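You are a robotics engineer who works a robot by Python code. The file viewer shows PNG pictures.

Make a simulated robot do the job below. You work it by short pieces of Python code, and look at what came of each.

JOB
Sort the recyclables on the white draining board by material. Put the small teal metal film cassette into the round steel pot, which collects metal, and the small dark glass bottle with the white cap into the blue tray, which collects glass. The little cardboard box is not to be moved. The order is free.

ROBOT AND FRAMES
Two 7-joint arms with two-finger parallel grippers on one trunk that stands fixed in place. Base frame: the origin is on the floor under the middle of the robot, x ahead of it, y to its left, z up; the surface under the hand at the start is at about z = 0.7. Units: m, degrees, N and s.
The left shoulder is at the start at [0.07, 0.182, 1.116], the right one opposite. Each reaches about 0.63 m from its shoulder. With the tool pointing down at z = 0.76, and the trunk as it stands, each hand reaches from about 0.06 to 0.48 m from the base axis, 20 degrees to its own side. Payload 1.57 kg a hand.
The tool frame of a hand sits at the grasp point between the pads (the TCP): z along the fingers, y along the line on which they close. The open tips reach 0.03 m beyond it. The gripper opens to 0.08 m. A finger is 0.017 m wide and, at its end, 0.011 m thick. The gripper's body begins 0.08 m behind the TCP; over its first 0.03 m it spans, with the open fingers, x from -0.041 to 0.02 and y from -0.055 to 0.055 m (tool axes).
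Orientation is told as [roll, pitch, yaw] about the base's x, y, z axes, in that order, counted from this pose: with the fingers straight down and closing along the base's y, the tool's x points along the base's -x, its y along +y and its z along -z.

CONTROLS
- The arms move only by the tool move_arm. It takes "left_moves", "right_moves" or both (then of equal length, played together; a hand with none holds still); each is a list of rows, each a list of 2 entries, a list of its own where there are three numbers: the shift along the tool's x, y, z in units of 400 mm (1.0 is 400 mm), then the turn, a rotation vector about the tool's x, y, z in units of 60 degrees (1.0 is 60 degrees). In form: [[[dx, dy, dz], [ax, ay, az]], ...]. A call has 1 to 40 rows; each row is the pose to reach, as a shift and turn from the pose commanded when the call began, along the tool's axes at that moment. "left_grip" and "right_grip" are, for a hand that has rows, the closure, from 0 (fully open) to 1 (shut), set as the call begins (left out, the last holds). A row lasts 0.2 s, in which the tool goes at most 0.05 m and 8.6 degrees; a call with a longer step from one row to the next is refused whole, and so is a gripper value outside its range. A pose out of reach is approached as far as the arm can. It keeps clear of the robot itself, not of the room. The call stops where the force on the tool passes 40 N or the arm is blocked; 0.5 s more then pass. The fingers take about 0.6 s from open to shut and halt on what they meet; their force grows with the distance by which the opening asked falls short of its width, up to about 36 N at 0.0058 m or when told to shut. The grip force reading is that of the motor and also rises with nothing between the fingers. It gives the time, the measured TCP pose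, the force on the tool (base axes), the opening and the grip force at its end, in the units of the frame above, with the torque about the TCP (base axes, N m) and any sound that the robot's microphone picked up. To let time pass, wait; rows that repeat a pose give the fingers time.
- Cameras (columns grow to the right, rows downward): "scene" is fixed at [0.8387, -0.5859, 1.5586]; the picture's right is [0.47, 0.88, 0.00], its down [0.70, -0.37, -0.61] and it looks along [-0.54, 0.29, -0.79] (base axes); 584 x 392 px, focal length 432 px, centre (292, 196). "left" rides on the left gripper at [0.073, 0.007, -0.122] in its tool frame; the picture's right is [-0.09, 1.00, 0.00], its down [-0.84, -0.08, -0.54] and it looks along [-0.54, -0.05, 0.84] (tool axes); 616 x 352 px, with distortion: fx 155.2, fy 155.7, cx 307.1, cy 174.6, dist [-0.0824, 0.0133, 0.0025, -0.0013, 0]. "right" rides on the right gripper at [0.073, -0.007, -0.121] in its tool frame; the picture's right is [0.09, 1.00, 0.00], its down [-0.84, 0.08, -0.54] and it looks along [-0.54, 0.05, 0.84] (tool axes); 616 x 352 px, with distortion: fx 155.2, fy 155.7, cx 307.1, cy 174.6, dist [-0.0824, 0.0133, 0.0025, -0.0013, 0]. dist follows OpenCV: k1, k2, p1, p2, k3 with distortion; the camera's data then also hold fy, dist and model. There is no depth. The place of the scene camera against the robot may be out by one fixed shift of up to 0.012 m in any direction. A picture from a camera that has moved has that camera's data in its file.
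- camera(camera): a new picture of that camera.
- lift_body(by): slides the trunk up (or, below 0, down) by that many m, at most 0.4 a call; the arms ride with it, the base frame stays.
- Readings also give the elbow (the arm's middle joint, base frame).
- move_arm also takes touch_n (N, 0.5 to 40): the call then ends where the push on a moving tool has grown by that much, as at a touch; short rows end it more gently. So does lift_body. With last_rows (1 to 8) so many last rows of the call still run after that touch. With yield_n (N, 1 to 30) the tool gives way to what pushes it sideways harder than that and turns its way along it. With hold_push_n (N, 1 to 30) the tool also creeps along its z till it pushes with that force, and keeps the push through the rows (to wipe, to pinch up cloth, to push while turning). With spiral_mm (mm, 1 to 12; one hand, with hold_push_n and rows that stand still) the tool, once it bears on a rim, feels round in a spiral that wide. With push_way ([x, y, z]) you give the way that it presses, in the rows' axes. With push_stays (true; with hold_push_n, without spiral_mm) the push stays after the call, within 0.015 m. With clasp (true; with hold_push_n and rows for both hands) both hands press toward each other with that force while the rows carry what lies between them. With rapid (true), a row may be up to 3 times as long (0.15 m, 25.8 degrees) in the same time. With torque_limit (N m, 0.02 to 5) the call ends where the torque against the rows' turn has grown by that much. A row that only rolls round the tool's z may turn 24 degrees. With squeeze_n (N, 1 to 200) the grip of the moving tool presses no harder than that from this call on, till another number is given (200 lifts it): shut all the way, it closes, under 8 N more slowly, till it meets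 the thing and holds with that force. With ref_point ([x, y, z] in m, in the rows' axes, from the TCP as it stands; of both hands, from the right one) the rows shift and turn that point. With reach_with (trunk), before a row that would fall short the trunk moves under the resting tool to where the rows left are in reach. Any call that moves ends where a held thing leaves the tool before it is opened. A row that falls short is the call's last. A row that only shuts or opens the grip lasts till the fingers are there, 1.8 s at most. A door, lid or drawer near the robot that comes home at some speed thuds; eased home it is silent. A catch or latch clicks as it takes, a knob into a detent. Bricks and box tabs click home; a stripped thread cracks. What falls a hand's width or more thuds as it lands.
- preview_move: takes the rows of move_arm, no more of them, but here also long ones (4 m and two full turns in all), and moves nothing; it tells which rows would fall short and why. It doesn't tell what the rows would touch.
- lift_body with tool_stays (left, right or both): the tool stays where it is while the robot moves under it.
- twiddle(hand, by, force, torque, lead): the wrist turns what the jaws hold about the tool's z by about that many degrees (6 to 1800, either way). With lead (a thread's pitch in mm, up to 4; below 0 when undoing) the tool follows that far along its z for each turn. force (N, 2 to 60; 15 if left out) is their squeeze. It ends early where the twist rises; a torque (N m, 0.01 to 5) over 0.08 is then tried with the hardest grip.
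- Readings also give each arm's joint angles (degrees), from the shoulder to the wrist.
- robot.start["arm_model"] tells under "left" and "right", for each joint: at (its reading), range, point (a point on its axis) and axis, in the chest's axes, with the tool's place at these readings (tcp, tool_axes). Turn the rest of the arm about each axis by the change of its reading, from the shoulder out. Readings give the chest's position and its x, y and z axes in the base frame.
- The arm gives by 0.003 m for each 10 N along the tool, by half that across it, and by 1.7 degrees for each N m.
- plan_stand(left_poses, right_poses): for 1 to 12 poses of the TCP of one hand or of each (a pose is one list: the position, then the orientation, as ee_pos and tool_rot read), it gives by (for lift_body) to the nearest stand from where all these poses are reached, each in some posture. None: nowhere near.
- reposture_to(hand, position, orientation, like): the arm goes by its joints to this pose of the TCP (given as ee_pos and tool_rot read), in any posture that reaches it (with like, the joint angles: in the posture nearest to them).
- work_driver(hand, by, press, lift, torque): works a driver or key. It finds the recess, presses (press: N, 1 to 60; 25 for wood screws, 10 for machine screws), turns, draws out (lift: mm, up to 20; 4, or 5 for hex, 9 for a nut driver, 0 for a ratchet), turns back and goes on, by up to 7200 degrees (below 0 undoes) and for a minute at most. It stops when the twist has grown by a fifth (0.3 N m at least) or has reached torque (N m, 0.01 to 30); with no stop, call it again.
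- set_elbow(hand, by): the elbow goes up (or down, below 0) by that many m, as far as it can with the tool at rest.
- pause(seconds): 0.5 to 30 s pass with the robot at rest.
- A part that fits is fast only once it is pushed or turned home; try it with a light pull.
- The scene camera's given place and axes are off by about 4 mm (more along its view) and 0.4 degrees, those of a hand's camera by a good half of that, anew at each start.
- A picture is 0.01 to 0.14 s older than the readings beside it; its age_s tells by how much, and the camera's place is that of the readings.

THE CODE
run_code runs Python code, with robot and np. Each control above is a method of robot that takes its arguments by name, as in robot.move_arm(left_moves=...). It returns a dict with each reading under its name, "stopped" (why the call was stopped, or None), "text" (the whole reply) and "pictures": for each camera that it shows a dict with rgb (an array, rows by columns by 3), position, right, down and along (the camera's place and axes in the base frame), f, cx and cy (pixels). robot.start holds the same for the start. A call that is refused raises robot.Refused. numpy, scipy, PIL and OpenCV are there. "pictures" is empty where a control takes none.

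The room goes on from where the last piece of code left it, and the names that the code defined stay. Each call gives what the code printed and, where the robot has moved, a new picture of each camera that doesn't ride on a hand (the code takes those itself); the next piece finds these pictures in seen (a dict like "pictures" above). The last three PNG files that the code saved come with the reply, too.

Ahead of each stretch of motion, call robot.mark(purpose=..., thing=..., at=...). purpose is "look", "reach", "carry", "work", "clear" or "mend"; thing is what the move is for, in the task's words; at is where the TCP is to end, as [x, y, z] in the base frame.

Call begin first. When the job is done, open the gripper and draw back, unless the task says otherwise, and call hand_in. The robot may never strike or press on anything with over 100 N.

Request:
begin()

```text
The code runs in /workdir/runs/start0.
t: 0.0
left_ee_pos: [0.3692, -0.0164, 1.1238]
left_tool_rot: [0.0, 0.0, 0.0]
left_wrist_force: [0.2, 0.0, 0.2]
left_ft_torque: [0.03, 0.0, -0.02]
left_finger_gap: 0.08
left_gripper_force: 0.1
left_joint angles: [126.1, -13.4, -89.7, 30.4, -63.5, 115.1, -130.1]
left_elbow: [0.2358, 0.1089, 1.2406]
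right_ee_pos: [0.137, -0.381, 1.0908]
right_tool_rot: [0.0, 0.1, 0.0]
right_wrist_force: [0.1, 0.2, -0.4]
right_ft_torque: [0.01, 0.02, -0.01]
right_finger_gap: 0.0801
right_gripper_force: 0.1
right_joint angles: [131.1, 0.1, 63.6, 109.9, 42.8, 95.2, 57.7]
right_elbow: [0.2274, -0.201, 1.269]
trunk travel left (down, up): [-0.754, 0.186]
chest position: [0.0019, -0.0021, 1.1167]
chest axes: [[1.0, 0.0, -0.0021], [0.0, 1.0, 0.0017], [0.0021, -0.0017, 1.0]]
at 0 s; pictures: scene
```

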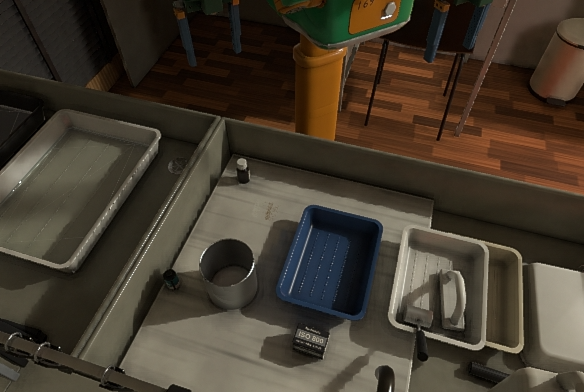

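```python
from PIL import Image
import cv2
print(robot.start.keys())
print(robot.start['arm_model'])
pics={}
for c in ['scene','left','right']:
    r=robot.camera(camera=c)
    p=r['pictures'][c]; pics[c]=p
    print(c,{k:v for k,v in p.items() if k!='rgb'})
def save(rgb,name,s=2,box=None,g=1.0):
    im=(255*(rgb/255.)**g).astype(np.uint8)
    if box: im=im[box[1]:box[3],box[0]:box[2]]
    Image.fromarray(cv2.resize(im,None,fx=s,fy=s,interpolation=cv2.INTER_CUBIC)).save(name)
save(pics['scene']['rgb'],'s.png',4,(120,120,440,392),0.7)
save(pics['left']['rgb'],'l.png',2,None,0.7)
save(pics['right']['rgb'],'r.png',2,None,0.7)
```

```text
dict_keys(['stopped', 'text', 't', 'left_ee_pos', 'left_tool_rot', 'left_wrist_force', 'left_ft_torque', 'left_finger_gap', 'left_gripper_force', 'left_joint angles', 'left_elbow', 'right_ee_pos', 'right_tool_rot', 'right_wrist_force', 'right_ft_torque', 'right_finger_gap', 'right_gripper_force', 'right_joint angles', 'right_elbow', 'trunk travel left (down, up)', 'chest position', 'chest axes', 'pictures', 'arm_model'])
{'left': {'at': [126.14, -13.41, -89.73, 30.36, -63.46, 115.14, -130.07], 'range': [[-66.0, 170.0], [-23.0, 147.0], [-147.0, 147.0], [2.0, 144.0], [-164.0, 164.0], [-115.0, 115.0], [-172.0, 172.0]], 'point': [[0.0677, 0.1316, -0.0003], [0.0677, 0.1839, -0.0004], [0.119, 0.1687, 0.0374], [0.2347, 0.1116, 0.1224], [0.2847, 0.0832, 0.1592], [0.3643, -0.0115, 0.2182], [0.3646, -0.0117, 0.1632]], 'axis': [[0.0, -1.0, 0.0017], [-0.5915, 0.0013, 0.8063], [-0.7843, 0.231, -0.5757], [0.5906, -0.006, -0.807], [-0.5808, 0.691, -0.4302], [0.7651, 0.6439, 0.0014], [-0.0049, 0.0036, 1.0]], 'slides': [False, False, False, False, False, False, False], 'tcp': [0.3654, -0.0122, 0.0082], 'tool_axes': [[-1.0, -0.0003, -0.0049], [-0.0003, 1.0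, -0.0036], [0.0049, -0.0036, -1.0]]}, 'right': {'at': [131.11, 0.05, 63.61, 109.94, 42.76, 95.16, 57.71], 'range': [[-66.0, 170.0], [-23.0, 147.0], [-147.0, 147.0], [2.0, 144.0], [-164.0, 164.0], [-115.0, 115.0], [-172.0, 172.0]], 'point': [[0.0677, -0.1279, 0.0002], [0.0677, -0.1802, 0.0002], [0.1169, -0.1802, 0.0434], [0.2253, -0.2002, 0.1517], [0.2046, -0.2613, 0.174], [0.1316, -0.3767, 0.1863], [0.1318, -0.3768, 0.1313]], 'axis': [[0.0, -1.0, 0.0017], [0.6591, -0.0012, -0.7521], [0.7521, 0.0002, 0.6591], [0.5901, -0.4456, -0.6732], [-0.5324, -0.8417, 0.0903], [0.8453, -0.5343, 0.004], [0.0031, -0.0025, -1.0]], 'slides': [False, False, False, False, False, False, False], 'tcp': [0.1323, -0.3772, -0.0237], 'tool_axes': [[-1.0, 0.0, -0.0031], [0.0, 1.0, -0.0025], [0.0031, -0.0025, -1.0]]}}
scene {'position': array([ 0.8387, -0.5859,  1.5586]), 'right': array([0.4716, 0.8818, 0.    ]), 'down': array([ 0.6986, -0.3736, -0.6102]), 'along': array([-0.5381,  0.2878, -0.7922]), 'f': 431.9, 'cx': 292.0, 'cy': 196.0, 'age_s': 0.046}
left {'position': array([ 0.2984, -0.0091,  1.2451]), 'right': array([ 0.0904,  0.9959, -0.0014]), 'down': array([ 0.8361, -0.0752,  0.5435]), 'along': array([ 0.5412, -0.0503, -0.8394]), 'f': 155.2, 'cx': 307.1, 'cy': 174.6, 'fy': 155.7, 'dist': array([-0.0824,  0.0133,  0.0025, -0.0013,  0.    ]), 'model': 'radial', 'age_s': 0.036}
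right {'position': array([ 0.0653, -0.3877,  1.213 ]), 'right': array([-0.0922,  0.9958,  0.002 ]), 'down': array([0.8379, 0.0764, 0.5405]), 'along': array([ 0.538 ,  0.0515, -0.8414]), 'f': 155.2, 'cx': 307.1, 'cy': 174.6, 'fy': 155.7, 'dist': array([-0.0824,  0.0133,  0.0025, -0.0013,  0.    ]), 'model': 'radial', 'age_s': 0.041}
at 0 s; pictures: s.png, l.png, r.png
```

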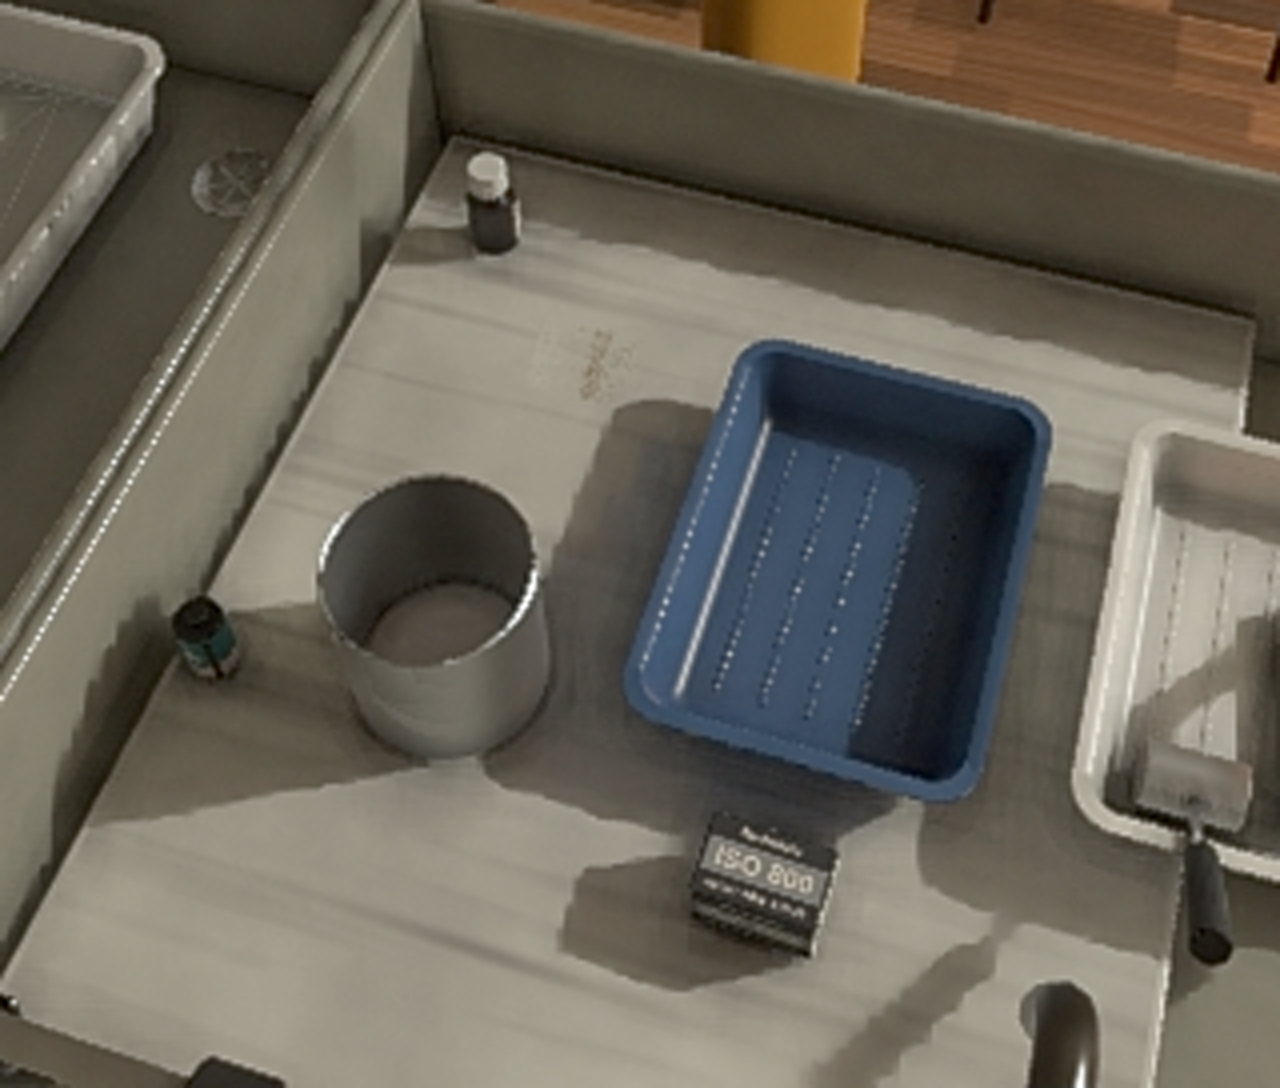

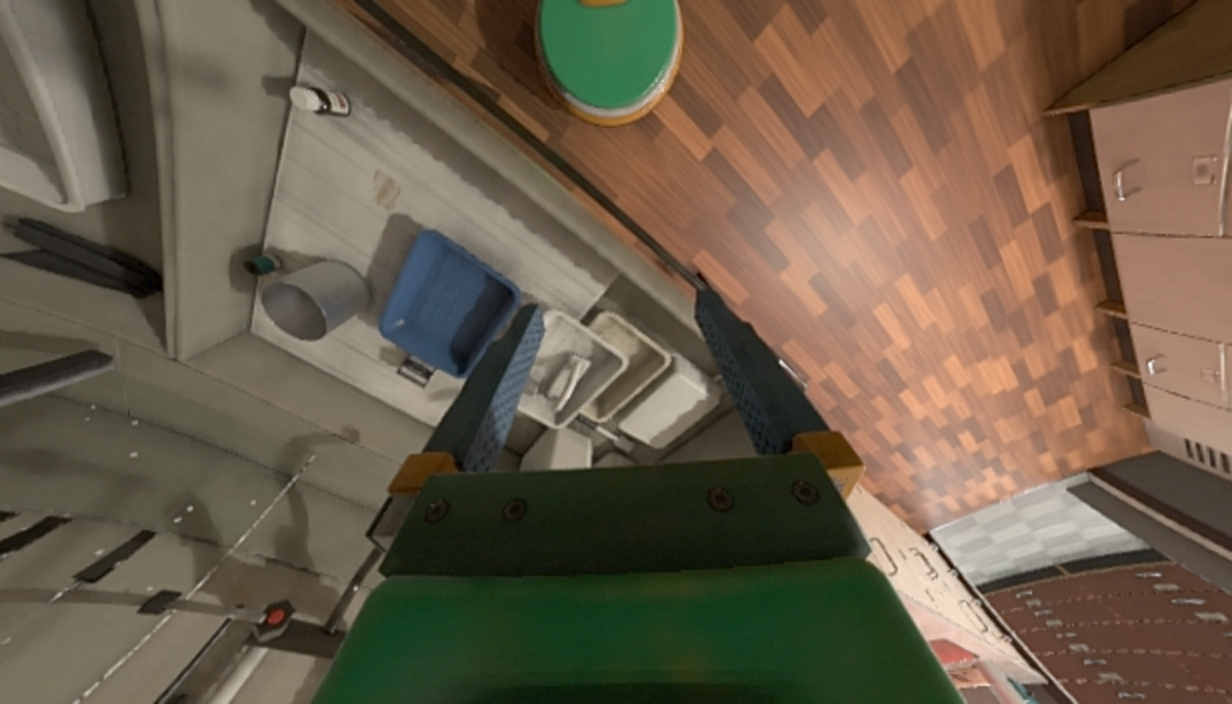

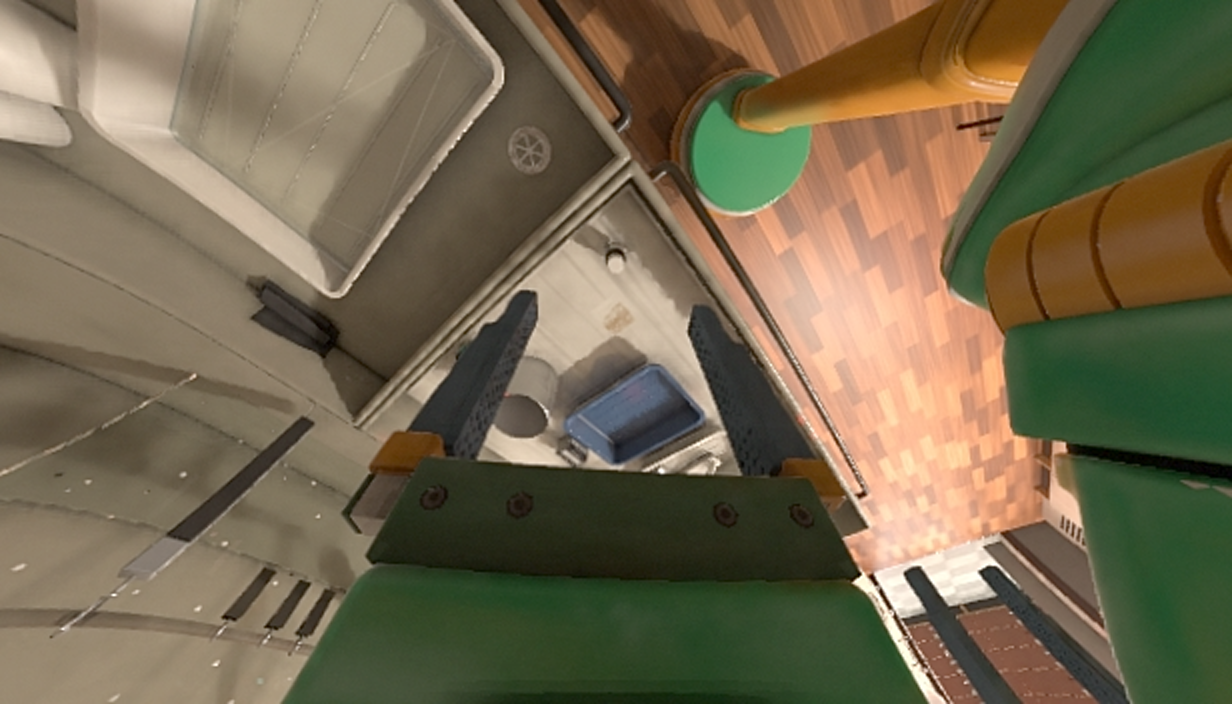

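```python
def grid(rgb,name,s,box,g=0.7,step=10):
    im=(255*(rgb/255.)**g).astype(np.uint8)[box[1]:box[3],box[0]:box[2]]
    im=cv2.resize(im,None,fx=s,fy=s,interpolation=cv2.INTER_CUBIC).copy()
    for x in range((box[0]//step+1)*step,box[2],step):
        X=int((x-box[0]+0.5)*s); cv2.line(im,(X,0),(X,8),(255,255,0),1); cv2.putText(im,str(x),(X-12,20),0,0.35,(255,255,0),1)
    for y in range((box[1]//step+1)*step,box[3],step):
        Y=int((y-box[1]+0.5)*s); cv2.line(im,(0,Y),(8,Y),(255,255,0),1); cv2.putText(im,str(y),(10,Y+4),0,0.35,(255,255,0),1)
    Image.fromarray(im).save(name)
grid(pics['left']['rgb'],'l.png',6,(70,0,280,210))
grid(pics['right']['rgb'],'r.png',6,(170,60,380,250))
grid(pics['scene']['rgb'],'s.png',6,(130,105,300,330))
```

```text
at 0 s; pictures: l.png, r.png, s.png
```

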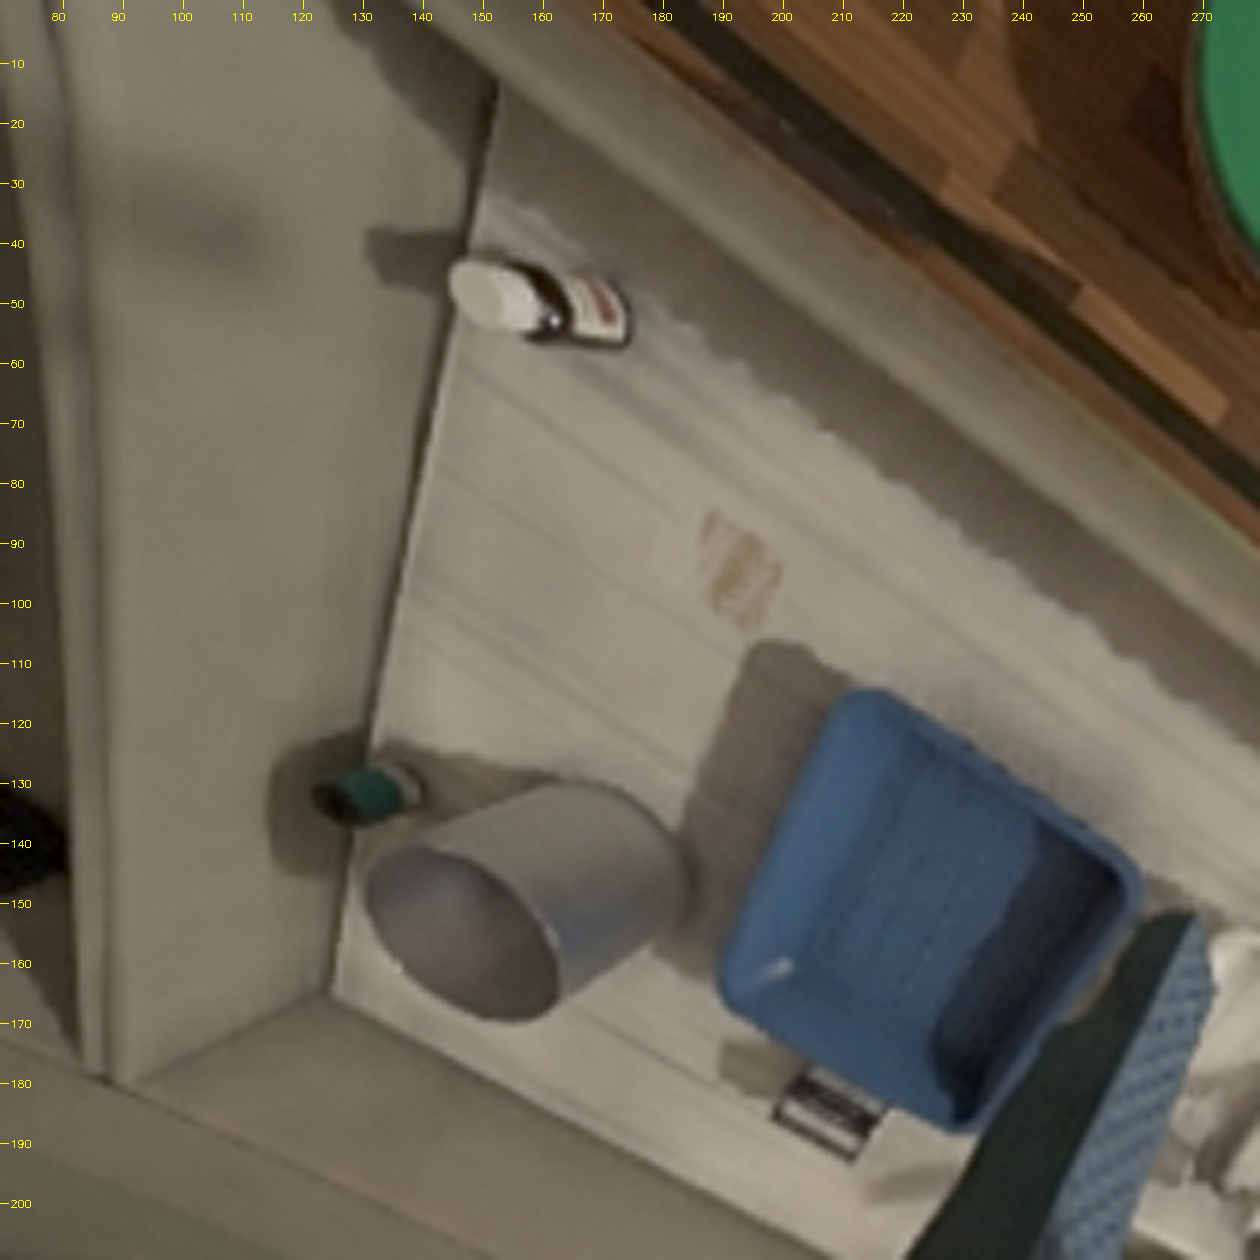

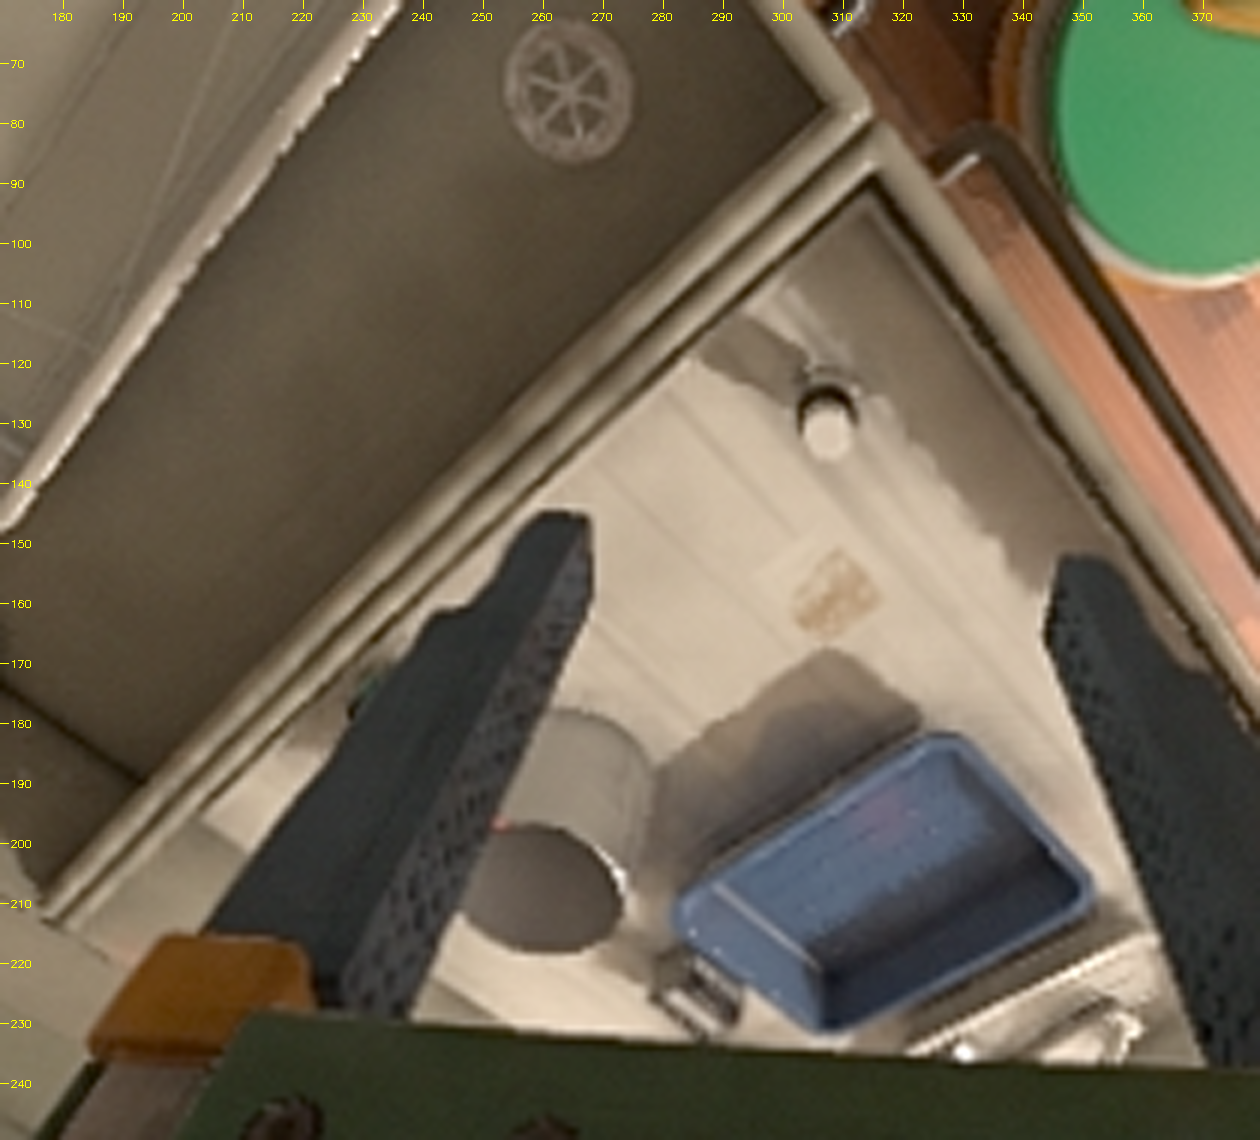

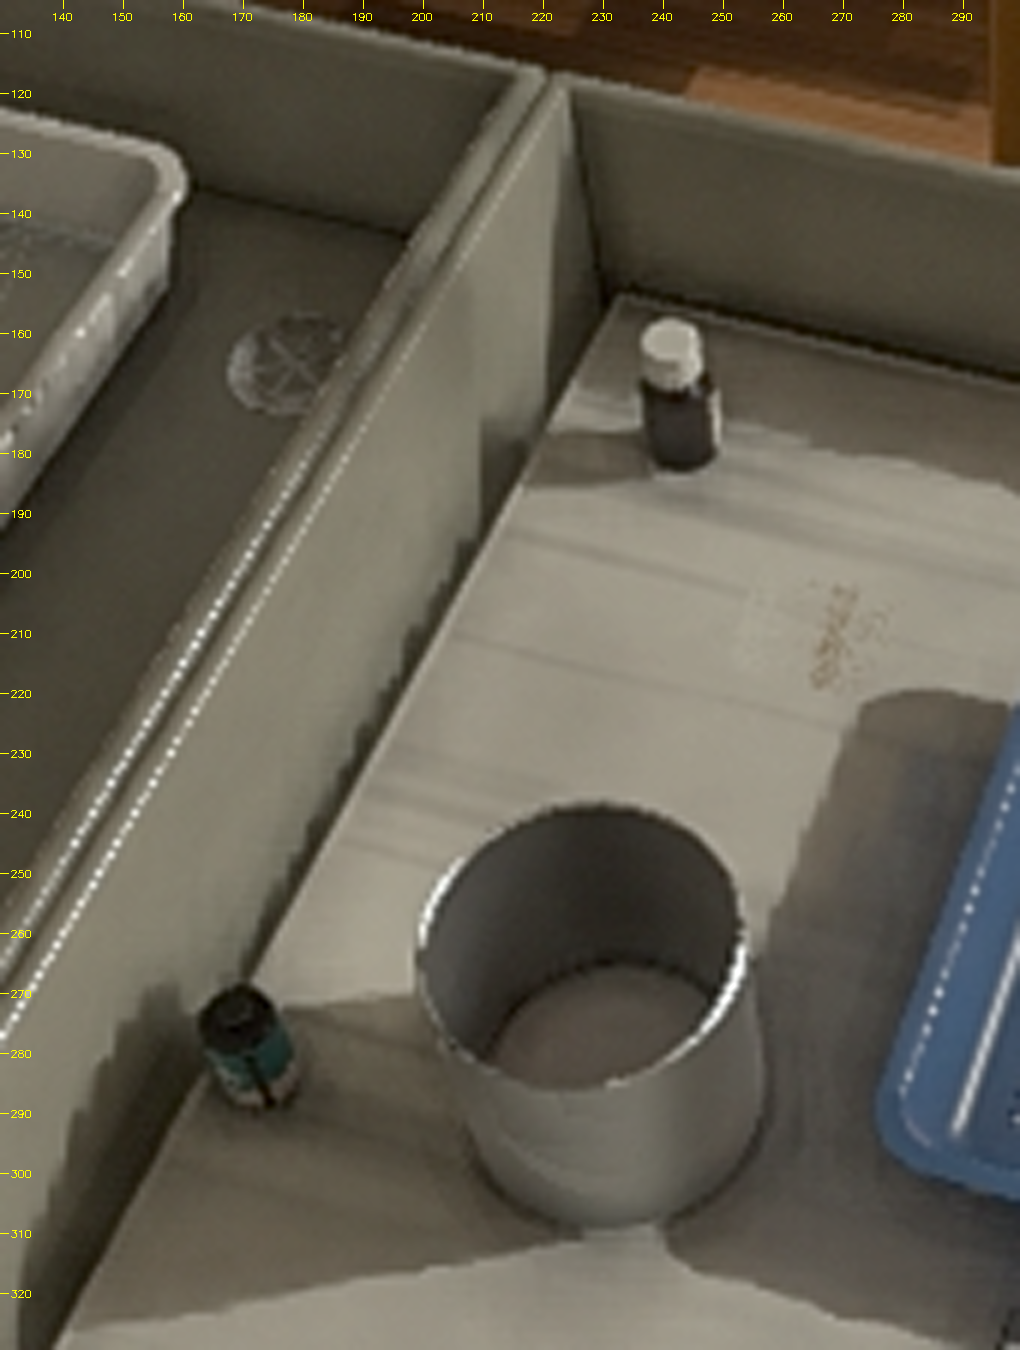

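```python
def ray(p,u,v):
    if 'dist' in p:
        K=np.array([[p['f'],0,p['cx']],[0,p['fy'],p['cy']],[0,0,1]])
        x,y=cv2.undistortPointsIter(np.array([[[u,v]]],float),K,np.array(p['dist']),None,None,(3,100,1e-9))[0,0]
    else: x,y=(u-p['cx'])/p['f'],(v-p['cy'])/p['f']
    d=x*np.array(p['right'])+y*np.array(p['down'])+np.array(p['along'])
    return np.array(p['position']),d/np.linalg.norm(d)
def proj(p,P):
    P=np.atleast_2d(P)-p['position']
    c=np.stack([P@p['right'],P@p['down'],P@p['along']],1)
    if 'dist' in p:
        K=np.array([[p['f'],0,p['cx']],[0,p['fy'],p['cy']],[0,0,1]])
        return cv2.projectPoints(c,np.zeros(3),np.zeros(3),K,np.array(p['dist']))[0][:,0]
    return c[:,:2]/c[:,2:]*p['f']+[p['cx'],p['cy']]
def tri(*obs):
    A=np.zeros((3,3));b=np.zeros(3)
    for p,u,v in obs:
        o,d=ray(p,u,v);M=np.eye(3)-np.outer(d,d);A+=M;b+=M@o
    X=np.linalg.solve(A,b)
    return X.round(4),[ (proj(p,X)[0]-[u,v]).round(1).tolist() for p,u,v in obs]
def onz(p,u,v,z):
    o,d=ray(p,u,v);return (o+d*(z-o[2])/d[2]).round(4)
S,L,R=pics['scene'],pics['left'],pics['right']
print('cap top',tri((S,241.2,161),(L,149.3,48.5),(R,307.5,132)))
print('cass top',tri((S,169,273.5),(L,125.5,132.5)))
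print('pot rim centre',tri((S,226.5,262.5),(L,146.5,155.3),(R,259.5,207.5)))
print('stain',tri((S,269,211),(L,193,95),(R,308.5,158.5)))
print('board corner near',tri((S,232.5,153.5),(R,313.5,93.5)))
print('rim corner',tri((S,221.5,116.5),(R,315,80)))
print('board far corner',tri((L,125,165.5),(R,203,196)))
print('divider far top',tri((L,87,179),(R,178,212.5)))
print('tray c1',tri((S,308,207),(L,213,115),(R,327.5,182)))
print('tray c2',tri((S,380.5,222),(L,259.5,147),(R,352,209)))
print('tray c3',tri((S,361,318),(L,230,188),(R,307,231)))
print('tray c4',tri((S,278,296),(L,190,165),(R,282,211)))
```

```text
cap top (array([ 0.1891, -0.3725,  0.8143]), [[-0.2, 0.7], [-1.0, -0.6], [0.7, 0.2]])
cass top (array([ 0.3734, -0.6112,  0.7895]), [[0.5, 0.4], [-0.5, -0.2]])
pot rim centre (array([ 0.4376, -0.5085,  0.8509]), [[0.1, -0.2], [0.3, -0.2], [-0.3, 0.2]])
stain (array([ 0.3013, -0.3587,  0.7445]), [[0.0, 0.7], [-0.7, -0.6], [0.4, 0.3]])
board corner near (array([ 0.1004, -0.3645,  0.7543]), [[-0.6, 0.1], [0.6, 0.2]])
rim corner (array([ 0.0675, -0.3681,  0.854 ]), [[-1.1, 0.2], [1.2, 0.5]])
board far corner (array([ 0.5069, -0.7736,  0.7443]), [[0.2, -0.2], [-0.1, 0.2]])
divider far top (array([ 0.4993, -0.8071,  0.8467]), [[0.2, -0.1], [-0.2, 0.2]])
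tray c1 (array([ 0.3608, -0.2901,  0.7889]), [[0.1, 0.5], [-0.3, -0.6], [0.2, 0.3]])
tray c2 (array([ 0.472 , -0.1762,  0.7944]), [[-0.1, 0.8], [-0.4, -0.3], [0.5, 0.2]])
tray c3 (array([ 0.6261, -0.332 ,  0.7877]), [[-2.1, 0.8], [0.2, -0.2], [0.7, 0.5]])
tray c4 (array([ 0.5146, -0.4433,  0.7865]), [[-0.2, -0.0], [0.3, -0.3], [-0.1, 0.4]])
at 0 s; pictures: none, as the robot has not moved
```

```python
from scipy.spatial.transform import Rotation as Rot, Slerp
from scipy.optimize import least_squares
R0=np.diag([-1.,1,-1])
def Rrpy(rpy): return Rot.from_euler('xyz',rpy,degrees=True).as_matrix()@R0
def rpy_of(Rm): return Rot.from_matrix(Rm@R0.T).as_euler('xyz',degrees=True).round(2).tolist()
def Rlean(az,lean,roll=0):
    # fingers point down, leaned outward by lean toward azimuth az; roll about tool z
    return Rot.from_euler('z',az,degrees=True).as_matrix()@Rot.from_euler('y',-lean,degrees=True).as_matrix()@R0@Rot.from_euler('z',roll,degrees=True).as_matrix()
print(Rlean(0,30)[:,2], rpy_of(Rlean(-50,30)))
sh=np.array([0.07,-0.182])
for nm,P in dict(bottle=[0.189,-0.3725],tray=[0.493,-0.31],cass=[0.3734,-0.6112],pot=[0.4376,-0.5085]).items():
    d=np.array(P)-sh; print(nm,np.linalg.norm(d).round(3),np.degrees(np.arctan2(d[1],d[0])).round(1))
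for lean in [25,30,33,36,40,45]:
    r=robot.plan_stand(right_poses=[[0.367,-0.602,0.787]+rpy_of(Rlean(-58,lean))])
    print(lean,r['text'])
# wall edges on planes
for z in [0.845,0.85,0.855]:
    print(z,'S inner top edge',onz(S,223,120,z),onz(S,158,229.5,z),onz(S,130,278,z))
    print('   R inner top edge',onz(R,315,88,z),onz(R,250,147.5,z),onz(R,203,193.5,z))
    print('   L inner top edge',onz(L,86,40,z),onz(L,88,100,z),onz(L,90,178,z))
print('board edge S',onz(S,232.5,153.5,.745),onz(S,200,215,.745),onz(S,140,327,.745))
print('board edge L',onz(L,152.5,15,.745),onz(L,139,80,.745),onz(L,125,165.5,.745))
save(S['rgb'],'s.png',4,(150,0,520,130),0.6)
```

```text
[ 0.5        0.        -0.8660254] [-0.0, -30.0, -50.0]
bottle 0.225 -58.0
tray 0.442 -16.8
cass 0.526 -54.7
pot 0.492 -41.6
25 by: None
30 by: None
33 by: None
36 by: -0.1
40 by: -0.2
45 by: -0.2
0.845 S inner top edge [ 0.0714 -0.3643  0.845 ] [ 0.303  -0.5984  0.845 ] [ 0.3811 -0.6754  0.845 ]
   R inner top edge [ 0.0821 -0.3684  0.845 ] [ 0.2318 -0.5185  0.845 ] [ 0.4005 -0.687   0.845 ]
   L inner top edge [ 0.1708 -0.4705  0.845 ] [ 0.274  -0.5752  0.845 ] [ 0.498  -0.7966  0.845 ]
0.85 S inner top edge [ 0.0768 -0.3659  0.85  ] [ 0.3068 -0.5984  0.85  ] [ 0.3843 -0.6748  0.85  ]
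   R inner top edge [ 0.0819 -0.3687  0.85  ] [ 0.2295 -0.5167  0.85  ] [ 0.396  -0.6829  0.85  ]
   L inner top edge [ 0.1724 -0.4647  0.85  ] [ 0.2743 -0.5681  0.85  ] [ 0.4955 -0.7867  0.85  ]
0.855 S inner top edge [ 0.0821 -0.3674  0.855 ] [ 0.3105 -0.5983  0.855 ] [ 0.3875 -0.6741  0.855 ]
   R inner top edge [ 0.0816 -0.3689  0.855 ] [ 0.2272 -0.5149  0.855 ] [ 0.3914 -0.6789  0.855 ]
   L inner top edge [ 0.174  -0.4589  0.855 ] [ 0.2746 -0.561   0.855 ] [ 0.493  -0.7769  0.855 ]
board edge S [ 0.0922 -0.3602  0.745 ] [ 0.2349 -0.5029  0.745 ] [ 0.429 -0.699  0.745]
board edge L [ 0.1122 -0.379   0.745 ] [ 0.2389 -0.5077  0.745 ] [ 0.5073 -0.7738  0.745 ]
at 0 s; pictures: scene, s.png
```

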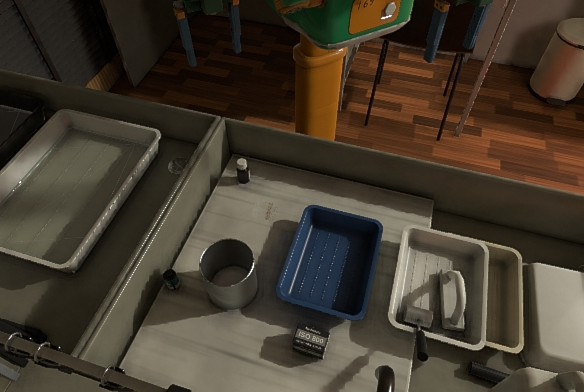

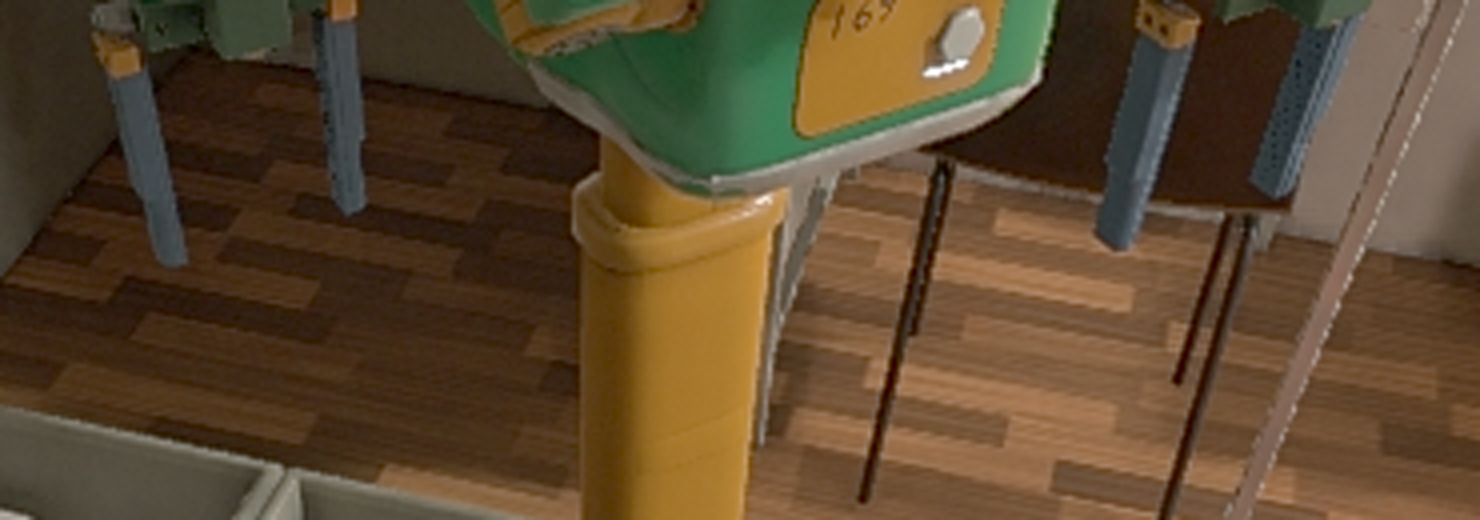

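```python
print('cord end',tri((S,458.5,135),(L,156.5,228.5),(R,97,188)))
print('cord end SL',tri((S,458.5,135),(L,156.5,228.5)))
print('cord end SR',tri((S,458.5,135),(R,97,188)))
print('cord end LR',tri((L,156.5,228.5),(R,97,188)))
grid(L['rgb'],'l.png',5,(0,140,260,352),0.8,20)
grid(R['rgb'],'r.png',5,(0,110,260,352),0.8,20)
grid(S['rgb'],'s.png',2,(0,0,584,392),0.6,40)
```

```text
cord end (array([ 0.3592, -0.2681,  1.1473]), [[-131.9, -68.7], [-121.4, -33.9], [270.0, 131.3]])
cord end SL (array([ 0.5023, -0.1975,  1.1185]), [[-42.7, -14.2], [40.7, 21.9]])
cord end SR (array([ 0.3309, -0.3123,  1.1585]), [[-165.3, -76.4], [247.7, 136.2]])
cord end LR (array([-1.4857,  2.6266,  2.7948]), [[2.9, -2.5], [-4.8, 2.2]])
at 0 s; pictures: l.png, r.png, s.png
```

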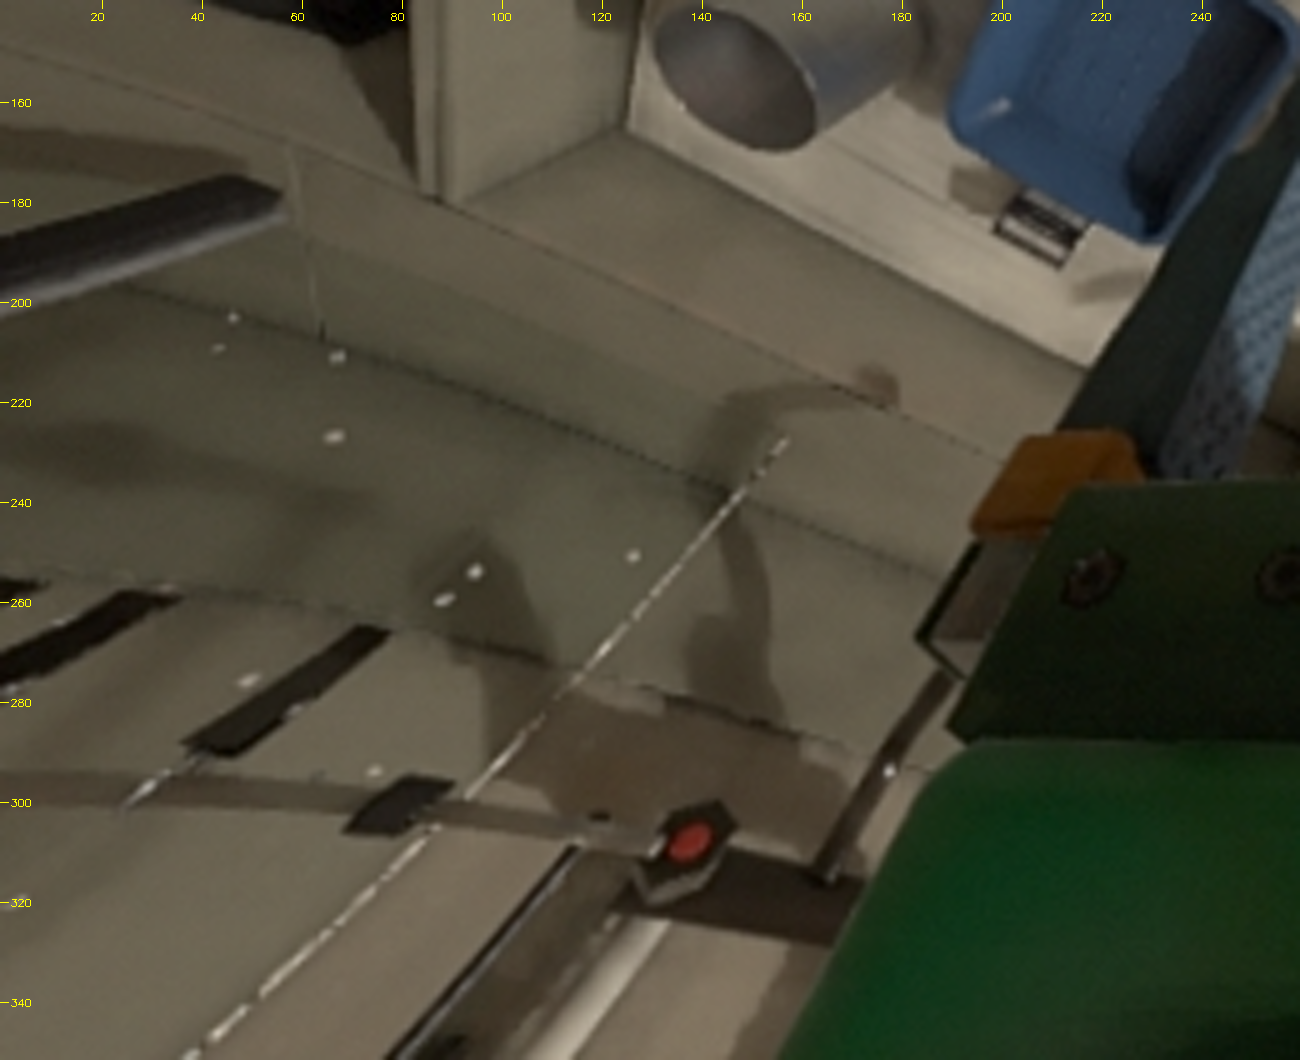

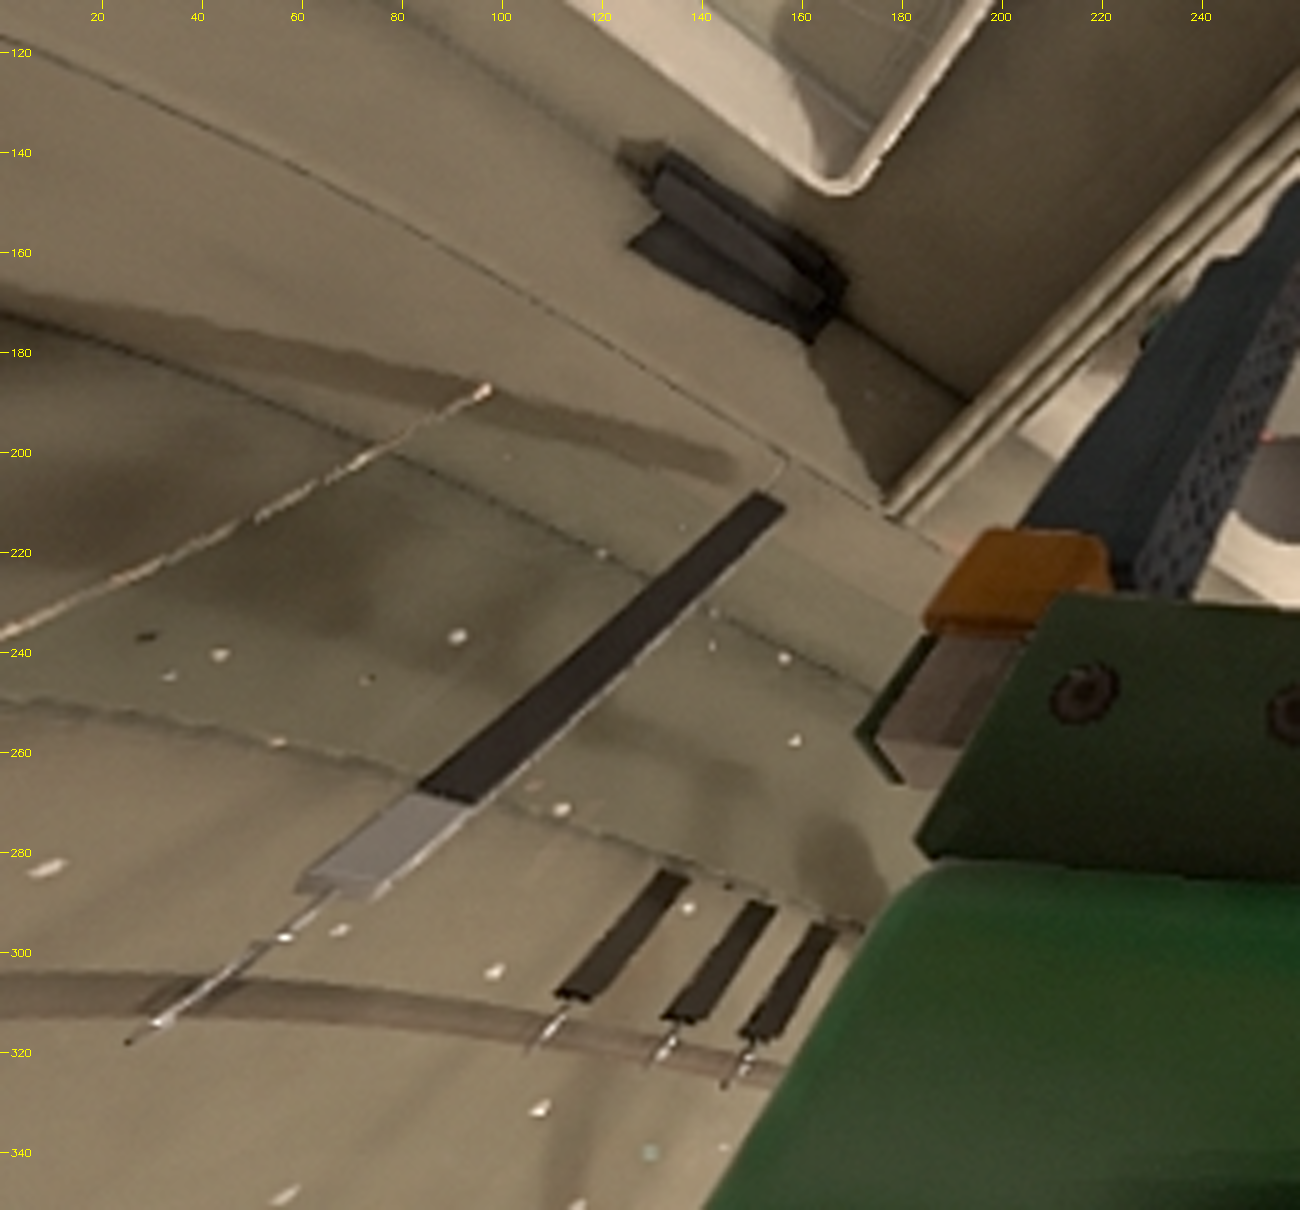

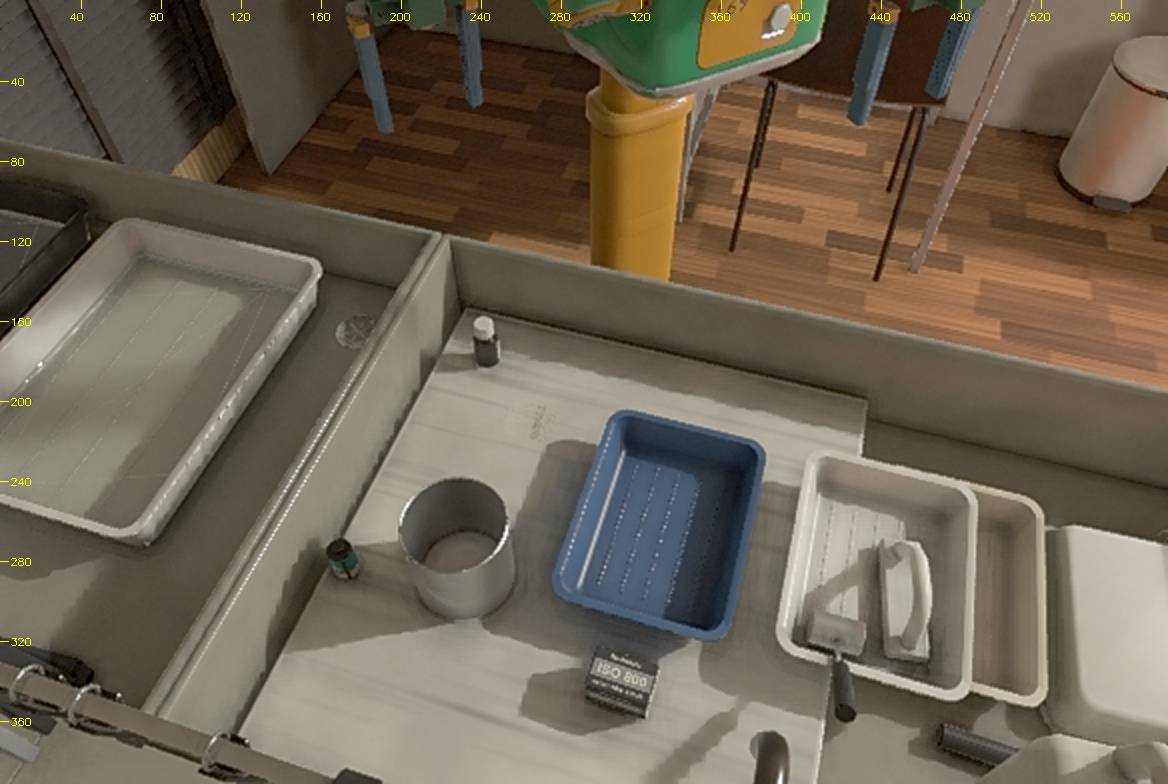

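```python
def overlay(p,pts,name,s=2,box=None,g=0.8,labels=None,col=(255,0,0),r=2):
    box=box or (0,0,p['rgb'].shape[1],p['rgb'].shape[0])
    im=(255*(p['rgb']/255.)**g).astype(np.uint8)[box[1]:box[3],box[0]:box[2]]
    im=cv2.resize(im,None,fx=s,fy=s,interpolation=cv2.INTER_CUBIC).copy()
    pts=np.atleast_2d(pts)
    for i,(P,q) in enumerate(zip(pts,proj(p,pts))):
        if (P-p['position'])@p['along']<=0.01: continue
        X,Y=int((q[0]-box[0]+.5)*s),int((q[1]-box[1]+.5)*s)
        if abs(X)>1e4 or abs(Y)>1e4: continue
        cv2.circle(im,(X,Y),r,col,-1)
        if labels: cv2.putText(im,labels[i],(X+3,Y),0,0.4,(255,255,0),1)
    Image.fromarray(im).save(name)
zs=[1.45,1.4,1.35,1.3,1.25,1.2,1.1,1.0,.9,.7,.5,.3,.15,0]
pts=np.array([onz(S,458.5,135,z) for z in zs]);print(pts)
overlay(L,pts,'l.png',labels=[str(z) for z in zs]);overlay(R,pts,'r.png',labels=[str(z) for z in zs])
for p,uv in [(L,(156.5,228.5)),(L,(100,293)),(L,(40,348)),(R,(97,188)),(R,(0,237)),(R,(153,209)),(L,(56,180))]:
    o,d=ray(p,*uv);print(uv,o,d.round(3),np.degrees(np.arctan2(d[1],d[0])).round(1))
print('film strip end',tri((R,153,209.5),(L,55,179)))
```

```text
[[ 0.7687 -0.4812  1.45  ]
 [ 0.7365 -0.433   1.4   ]
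 [ 0.7043 -0.3848  1.35  ]
 [ 0.6721 -0.3366  1.3   ]
 [ 0.6398 -0.2885  1.25  ]
 [ 0.6076 -0.2403  1.2   ]
 [ 0.5432 -0.1439  1.1   ]
 [ 0.4787 -0.0475  1.    ]
 [ 0.4143  0.0489  0.9   ]
 [ 0.2854  0.2417  0.7   ]
 [ 0.1565  0.4344  0.5   ]
 [ 0.0276  0.6272  0.3   ]
 [-0.069   0.7718  0.15  ]
 [-0.1657  0.9164 -0.    ]]
(156.5, 228.5) [ 0.2984 -0.0091  1.2451] [ 0.506 -0.751 -0.425] -56.0
(100, 293) [ 0.2984 -0.0091  1.2451] [ 0.559 -0.808 -0.186] -55.3
(40, 348) [ 0.2984 -0.0091  1.2451] [ 0.566 -0.821 -0.078] -55.4
(97, 188) [ 0.0653 -0.3877  1.213 ] [ 0.413 -0.8   -0.435] -62.7
(0, 237) [ 0.0653 -0.3877  1.213 ] [ 0.453 -0.854 -0.256] -62.0
(153, 209) [ 0.0653 -0.3877  1.213 ] [ 0.562 -0.672 -0.482] -50.1
(56, 180) [ 0.2984 -0.0091  1.2451] [ 0.191 -0.9   -0.392] -78.0
film strip end (array([ 0.4794, -0.8812,  0.8623]), [[-0.5, 0.5], [0.8, -0.5]])
at 0 s; pictures: l.png, r.png
```

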